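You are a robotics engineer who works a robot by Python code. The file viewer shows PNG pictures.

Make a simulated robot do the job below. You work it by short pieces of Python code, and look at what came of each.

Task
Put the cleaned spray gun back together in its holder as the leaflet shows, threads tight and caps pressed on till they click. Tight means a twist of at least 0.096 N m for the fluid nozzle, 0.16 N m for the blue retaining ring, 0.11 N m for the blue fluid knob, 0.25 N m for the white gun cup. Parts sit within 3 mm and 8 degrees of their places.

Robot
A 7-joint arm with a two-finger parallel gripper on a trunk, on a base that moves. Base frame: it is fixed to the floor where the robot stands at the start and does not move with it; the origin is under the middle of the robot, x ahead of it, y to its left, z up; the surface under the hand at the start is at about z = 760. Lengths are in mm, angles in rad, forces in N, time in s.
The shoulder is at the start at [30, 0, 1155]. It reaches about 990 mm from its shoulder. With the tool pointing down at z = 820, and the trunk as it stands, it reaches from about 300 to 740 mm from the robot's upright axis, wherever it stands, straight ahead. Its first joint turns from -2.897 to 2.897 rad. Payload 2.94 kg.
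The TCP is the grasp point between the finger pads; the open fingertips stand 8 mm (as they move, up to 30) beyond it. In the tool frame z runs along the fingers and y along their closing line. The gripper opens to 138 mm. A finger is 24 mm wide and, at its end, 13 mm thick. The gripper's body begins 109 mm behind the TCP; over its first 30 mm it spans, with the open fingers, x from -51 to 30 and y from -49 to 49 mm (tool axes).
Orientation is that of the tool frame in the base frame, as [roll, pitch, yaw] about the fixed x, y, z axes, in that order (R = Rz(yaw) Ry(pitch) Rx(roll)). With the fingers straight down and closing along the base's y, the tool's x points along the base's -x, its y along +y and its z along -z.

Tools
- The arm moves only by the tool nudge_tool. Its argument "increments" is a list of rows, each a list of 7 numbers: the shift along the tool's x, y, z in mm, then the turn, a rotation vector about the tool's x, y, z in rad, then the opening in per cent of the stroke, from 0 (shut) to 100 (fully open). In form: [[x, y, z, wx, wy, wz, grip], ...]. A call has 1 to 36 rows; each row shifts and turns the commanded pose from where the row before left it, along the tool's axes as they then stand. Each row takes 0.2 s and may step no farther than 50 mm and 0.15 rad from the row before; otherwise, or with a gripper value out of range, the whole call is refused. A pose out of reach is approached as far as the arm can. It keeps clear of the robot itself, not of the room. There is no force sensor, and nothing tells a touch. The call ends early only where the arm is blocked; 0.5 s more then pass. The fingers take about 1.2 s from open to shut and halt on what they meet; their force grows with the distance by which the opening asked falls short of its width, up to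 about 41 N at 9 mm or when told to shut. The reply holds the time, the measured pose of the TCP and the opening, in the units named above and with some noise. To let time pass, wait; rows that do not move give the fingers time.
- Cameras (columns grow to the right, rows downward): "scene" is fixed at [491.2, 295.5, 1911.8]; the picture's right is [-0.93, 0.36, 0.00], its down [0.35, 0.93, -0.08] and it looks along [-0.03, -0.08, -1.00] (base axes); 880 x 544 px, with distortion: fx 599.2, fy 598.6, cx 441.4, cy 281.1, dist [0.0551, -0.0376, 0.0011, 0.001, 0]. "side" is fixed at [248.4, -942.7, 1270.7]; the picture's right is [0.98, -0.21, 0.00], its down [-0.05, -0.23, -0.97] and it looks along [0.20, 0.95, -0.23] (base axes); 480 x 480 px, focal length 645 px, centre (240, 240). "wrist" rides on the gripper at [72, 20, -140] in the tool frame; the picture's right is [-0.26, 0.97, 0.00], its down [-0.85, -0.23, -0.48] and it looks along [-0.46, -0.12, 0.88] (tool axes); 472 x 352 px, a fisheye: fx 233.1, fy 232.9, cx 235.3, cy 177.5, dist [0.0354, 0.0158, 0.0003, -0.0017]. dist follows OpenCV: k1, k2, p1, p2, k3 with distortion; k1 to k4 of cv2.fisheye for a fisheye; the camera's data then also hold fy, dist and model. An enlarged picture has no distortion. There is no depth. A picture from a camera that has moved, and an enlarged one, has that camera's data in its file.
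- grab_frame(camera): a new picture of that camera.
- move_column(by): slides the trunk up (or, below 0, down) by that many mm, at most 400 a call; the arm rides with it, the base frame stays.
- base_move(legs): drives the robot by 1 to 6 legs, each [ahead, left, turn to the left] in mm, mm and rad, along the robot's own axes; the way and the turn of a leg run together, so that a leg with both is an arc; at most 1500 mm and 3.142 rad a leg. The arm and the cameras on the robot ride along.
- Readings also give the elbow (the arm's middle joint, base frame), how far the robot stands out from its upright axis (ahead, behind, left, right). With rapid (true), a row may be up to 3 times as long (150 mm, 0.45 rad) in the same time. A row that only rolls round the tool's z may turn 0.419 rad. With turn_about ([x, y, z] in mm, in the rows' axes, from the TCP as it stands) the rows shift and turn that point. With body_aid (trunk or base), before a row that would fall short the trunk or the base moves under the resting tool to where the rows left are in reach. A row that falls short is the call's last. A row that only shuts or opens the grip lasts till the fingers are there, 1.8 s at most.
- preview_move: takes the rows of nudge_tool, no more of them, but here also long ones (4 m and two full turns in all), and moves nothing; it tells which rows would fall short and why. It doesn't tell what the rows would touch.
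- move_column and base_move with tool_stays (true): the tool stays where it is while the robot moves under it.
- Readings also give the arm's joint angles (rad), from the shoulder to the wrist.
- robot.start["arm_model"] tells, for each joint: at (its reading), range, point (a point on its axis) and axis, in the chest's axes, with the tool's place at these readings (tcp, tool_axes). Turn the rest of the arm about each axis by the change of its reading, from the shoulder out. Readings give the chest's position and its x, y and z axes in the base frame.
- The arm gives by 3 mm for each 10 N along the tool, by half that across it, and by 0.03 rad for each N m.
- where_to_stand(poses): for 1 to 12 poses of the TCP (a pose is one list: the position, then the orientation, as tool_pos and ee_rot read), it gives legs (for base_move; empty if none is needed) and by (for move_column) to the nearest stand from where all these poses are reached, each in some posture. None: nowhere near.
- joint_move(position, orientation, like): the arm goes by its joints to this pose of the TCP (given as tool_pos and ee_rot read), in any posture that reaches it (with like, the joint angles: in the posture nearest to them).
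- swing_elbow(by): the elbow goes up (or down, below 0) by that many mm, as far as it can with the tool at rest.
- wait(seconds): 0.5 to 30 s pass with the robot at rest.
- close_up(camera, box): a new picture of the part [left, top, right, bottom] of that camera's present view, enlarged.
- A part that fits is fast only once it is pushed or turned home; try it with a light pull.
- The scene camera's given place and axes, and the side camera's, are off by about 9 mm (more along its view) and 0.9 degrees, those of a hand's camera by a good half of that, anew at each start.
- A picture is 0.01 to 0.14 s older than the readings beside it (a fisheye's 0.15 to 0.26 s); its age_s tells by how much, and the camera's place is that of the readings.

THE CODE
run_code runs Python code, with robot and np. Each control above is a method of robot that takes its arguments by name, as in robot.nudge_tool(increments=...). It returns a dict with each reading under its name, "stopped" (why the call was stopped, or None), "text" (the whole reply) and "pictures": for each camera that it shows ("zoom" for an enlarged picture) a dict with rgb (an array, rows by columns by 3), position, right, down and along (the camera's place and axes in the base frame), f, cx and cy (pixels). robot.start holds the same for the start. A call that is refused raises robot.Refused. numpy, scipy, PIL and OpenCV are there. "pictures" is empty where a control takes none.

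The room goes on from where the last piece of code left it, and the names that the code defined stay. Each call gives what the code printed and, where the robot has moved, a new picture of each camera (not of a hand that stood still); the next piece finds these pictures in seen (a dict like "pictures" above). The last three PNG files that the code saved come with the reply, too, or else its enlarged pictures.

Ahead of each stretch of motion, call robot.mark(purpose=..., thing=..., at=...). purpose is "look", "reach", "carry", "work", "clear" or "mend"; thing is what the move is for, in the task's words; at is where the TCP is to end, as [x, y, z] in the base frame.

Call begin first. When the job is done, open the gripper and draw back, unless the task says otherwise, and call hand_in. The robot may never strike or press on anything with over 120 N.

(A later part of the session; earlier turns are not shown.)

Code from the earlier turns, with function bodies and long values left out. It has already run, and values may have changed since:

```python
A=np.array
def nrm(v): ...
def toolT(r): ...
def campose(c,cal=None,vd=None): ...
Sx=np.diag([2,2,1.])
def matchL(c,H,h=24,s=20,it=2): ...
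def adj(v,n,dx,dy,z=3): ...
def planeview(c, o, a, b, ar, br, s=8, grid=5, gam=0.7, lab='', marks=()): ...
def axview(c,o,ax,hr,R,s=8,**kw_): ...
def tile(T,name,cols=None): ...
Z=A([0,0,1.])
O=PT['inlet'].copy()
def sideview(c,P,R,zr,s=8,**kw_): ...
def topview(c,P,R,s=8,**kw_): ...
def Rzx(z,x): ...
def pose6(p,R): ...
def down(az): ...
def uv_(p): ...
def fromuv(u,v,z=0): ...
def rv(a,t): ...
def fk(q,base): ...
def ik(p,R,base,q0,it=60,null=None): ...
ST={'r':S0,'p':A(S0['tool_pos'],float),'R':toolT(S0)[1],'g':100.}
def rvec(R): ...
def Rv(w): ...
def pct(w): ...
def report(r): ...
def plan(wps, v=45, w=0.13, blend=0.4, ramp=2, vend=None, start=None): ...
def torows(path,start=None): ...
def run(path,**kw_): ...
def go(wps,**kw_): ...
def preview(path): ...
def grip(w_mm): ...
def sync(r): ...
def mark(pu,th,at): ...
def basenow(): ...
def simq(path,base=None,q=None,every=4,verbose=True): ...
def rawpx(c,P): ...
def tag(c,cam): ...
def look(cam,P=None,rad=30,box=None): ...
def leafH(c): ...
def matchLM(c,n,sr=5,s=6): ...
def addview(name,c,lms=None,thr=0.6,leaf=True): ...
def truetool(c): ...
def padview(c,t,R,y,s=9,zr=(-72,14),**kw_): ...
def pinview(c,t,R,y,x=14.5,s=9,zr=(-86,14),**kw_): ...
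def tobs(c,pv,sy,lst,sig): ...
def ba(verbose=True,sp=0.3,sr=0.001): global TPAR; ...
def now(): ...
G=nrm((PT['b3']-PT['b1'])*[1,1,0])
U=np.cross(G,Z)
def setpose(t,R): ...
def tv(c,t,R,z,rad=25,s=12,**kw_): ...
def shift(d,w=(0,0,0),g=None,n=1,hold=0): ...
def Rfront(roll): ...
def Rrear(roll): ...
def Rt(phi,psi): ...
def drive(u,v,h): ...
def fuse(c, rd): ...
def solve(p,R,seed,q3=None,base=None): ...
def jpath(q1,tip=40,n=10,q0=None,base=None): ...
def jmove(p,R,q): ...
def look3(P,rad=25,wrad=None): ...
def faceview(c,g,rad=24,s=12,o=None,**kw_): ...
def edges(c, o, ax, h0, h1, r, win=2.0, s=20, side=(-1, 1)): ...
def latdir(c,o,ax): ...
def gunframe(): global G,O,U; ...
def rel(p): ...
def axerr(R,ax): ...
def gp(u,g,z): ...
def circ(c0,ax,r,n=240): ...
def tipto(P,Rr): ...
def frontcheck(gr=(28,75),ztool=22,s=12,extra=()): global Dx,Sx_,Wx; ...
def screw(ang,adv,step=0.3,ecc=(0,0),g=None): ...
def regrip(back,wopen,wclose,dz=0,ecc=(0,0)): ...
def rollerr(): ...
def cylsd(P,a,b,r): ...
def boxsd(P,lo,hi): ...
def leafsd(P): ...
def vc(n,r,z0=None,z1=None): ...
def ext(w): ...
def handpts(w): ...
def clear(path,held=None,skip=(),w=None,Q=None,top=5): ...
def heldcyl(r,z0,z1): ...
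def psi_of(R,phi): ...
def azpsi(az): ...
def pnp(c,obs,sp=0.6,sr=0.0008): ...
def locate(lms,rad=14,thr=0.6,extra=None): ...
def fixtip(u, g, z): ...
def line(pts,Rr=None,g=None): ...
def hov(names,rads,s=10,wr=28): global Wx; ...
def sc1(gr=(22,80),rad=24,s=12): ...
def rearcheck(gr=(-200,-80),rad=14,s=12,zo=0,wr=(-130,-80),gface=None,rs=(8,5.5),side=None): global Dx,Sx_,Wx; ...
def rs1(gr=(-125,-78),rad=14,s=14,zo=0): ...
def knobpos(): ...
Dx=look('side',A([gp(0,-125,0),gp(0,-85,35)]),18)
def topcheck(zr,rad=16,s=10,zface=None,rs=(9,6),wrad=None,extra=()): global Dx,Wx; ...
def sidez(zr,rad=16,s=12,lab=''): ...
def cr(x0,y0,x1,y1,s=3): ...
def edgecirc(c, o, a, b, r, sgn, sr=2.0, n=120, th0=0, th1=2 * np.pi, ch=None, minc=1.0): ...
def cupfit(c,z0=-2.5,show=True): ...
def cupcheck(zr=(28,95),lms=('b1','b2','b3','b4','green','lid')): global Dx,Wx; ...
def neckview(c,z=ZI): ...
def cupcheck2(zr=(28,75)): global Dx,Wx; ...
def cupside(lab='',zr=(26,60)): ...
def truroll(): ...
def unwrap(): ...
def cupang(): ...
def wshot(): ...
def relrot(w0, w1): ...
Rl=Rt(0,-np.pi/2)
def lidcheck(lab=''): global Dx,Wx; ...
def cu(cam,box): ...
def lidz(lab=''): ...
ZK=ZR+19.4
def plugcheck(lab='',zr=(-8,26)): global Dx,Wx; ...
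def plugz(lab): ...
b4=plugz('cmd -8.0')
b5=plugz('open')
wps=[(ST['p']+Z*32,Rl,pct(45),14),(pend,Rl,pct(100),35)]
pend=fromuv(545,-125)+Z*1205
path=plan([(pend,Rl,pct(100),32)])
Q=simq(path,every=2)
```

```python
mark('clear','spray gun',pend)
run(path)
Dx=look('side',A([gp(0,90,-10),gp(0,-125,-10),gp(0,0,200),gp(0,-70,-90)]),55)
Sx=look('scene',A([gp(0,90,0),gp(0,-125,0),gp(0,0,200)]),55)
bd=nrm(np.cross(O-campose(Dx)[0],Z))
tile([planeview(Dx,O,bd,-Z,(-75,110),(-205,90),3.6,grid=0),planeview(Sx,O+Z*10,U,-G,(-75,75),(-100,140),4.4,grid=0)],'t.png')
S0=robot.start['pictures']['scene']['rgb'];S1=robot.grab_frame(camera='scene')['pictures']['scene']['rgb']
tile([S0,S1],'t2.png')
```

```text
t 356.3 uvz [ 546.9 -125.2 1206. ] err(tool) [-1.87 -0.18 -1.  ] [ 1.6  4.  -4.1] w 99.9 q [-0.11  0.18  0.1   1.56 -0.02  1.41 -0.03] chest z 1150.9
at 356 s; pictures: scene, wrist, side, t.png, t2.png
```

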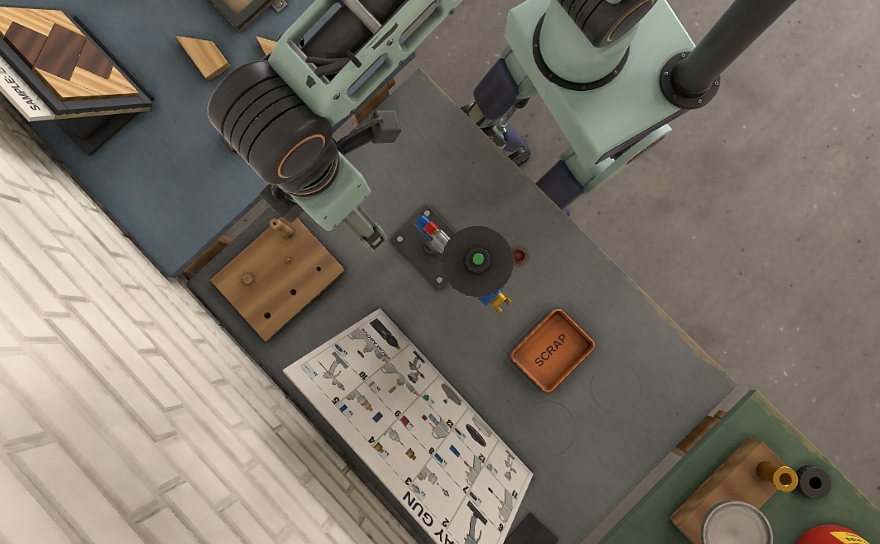

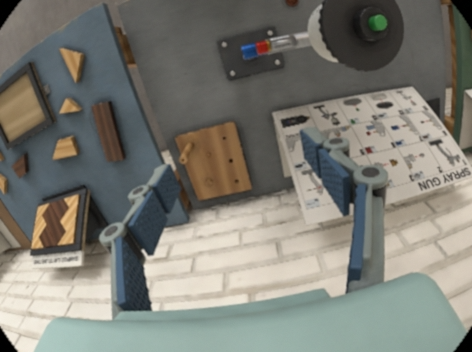

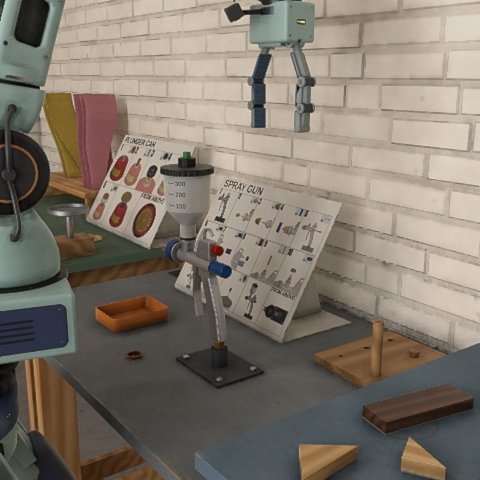

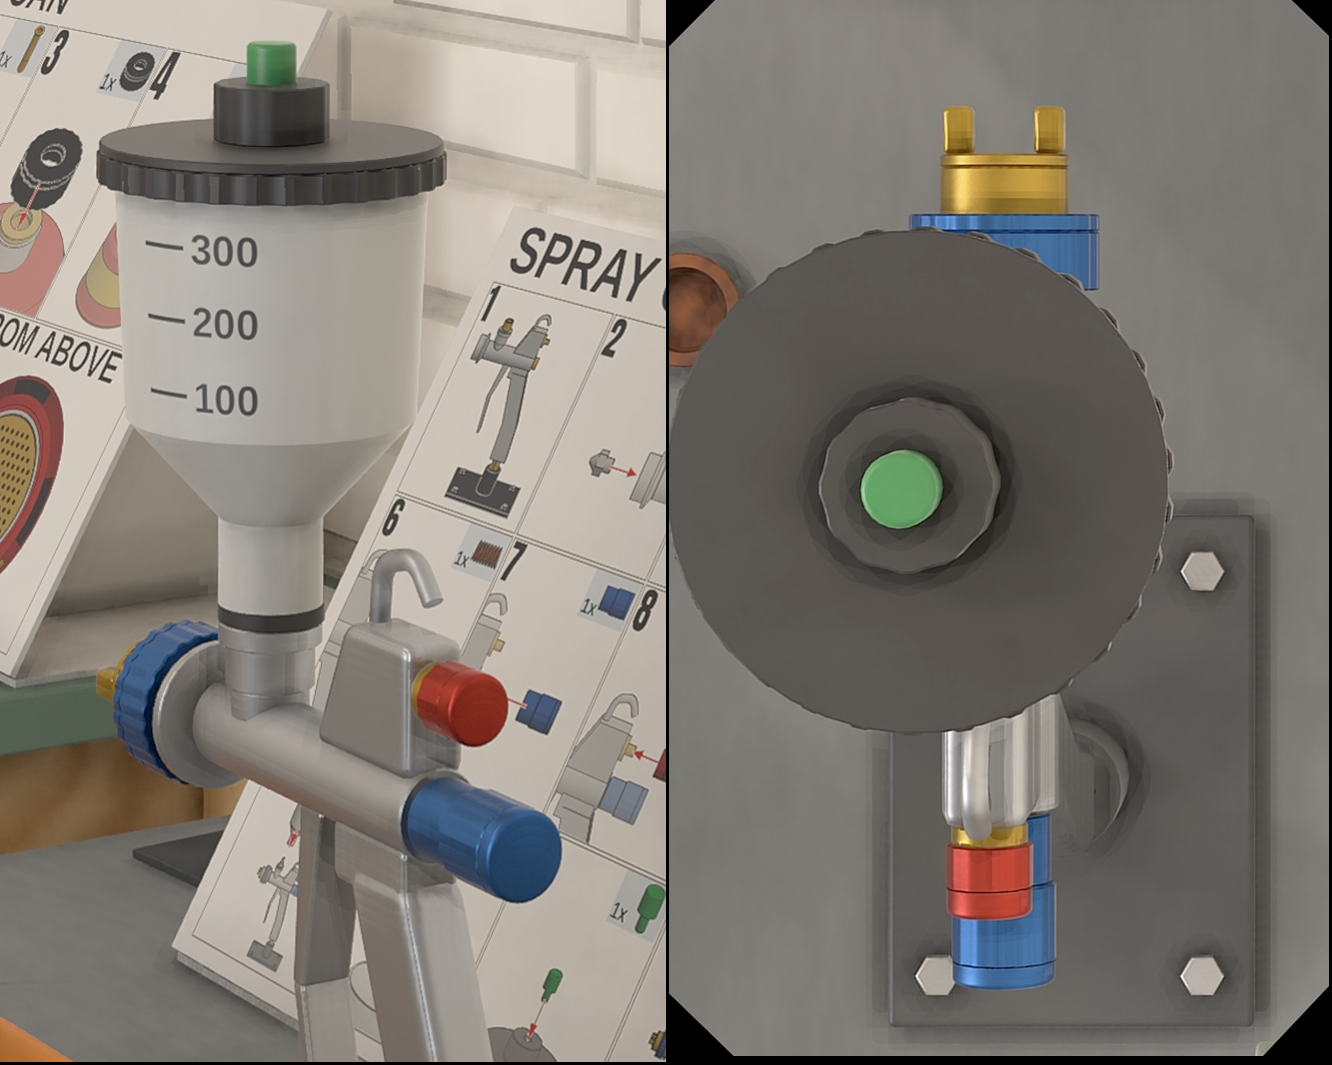

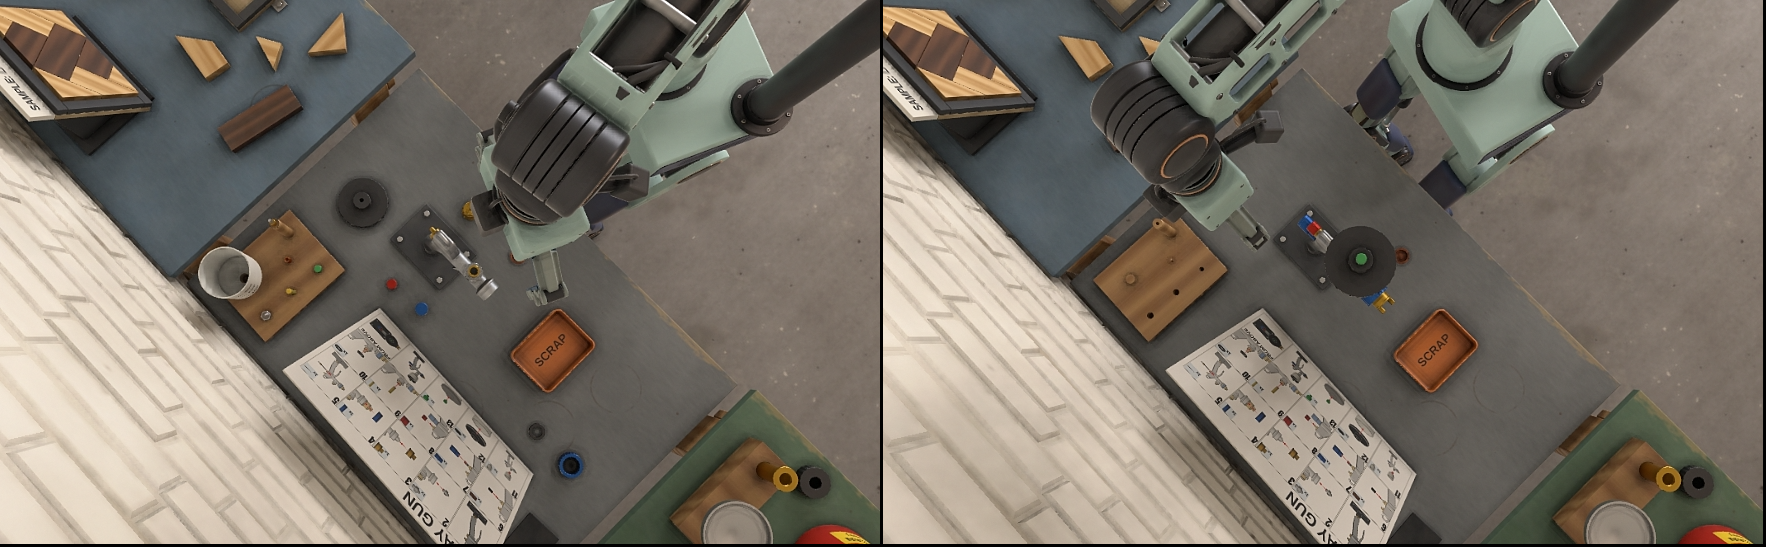

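Request:
hand_in()

```text
Handed in.
```

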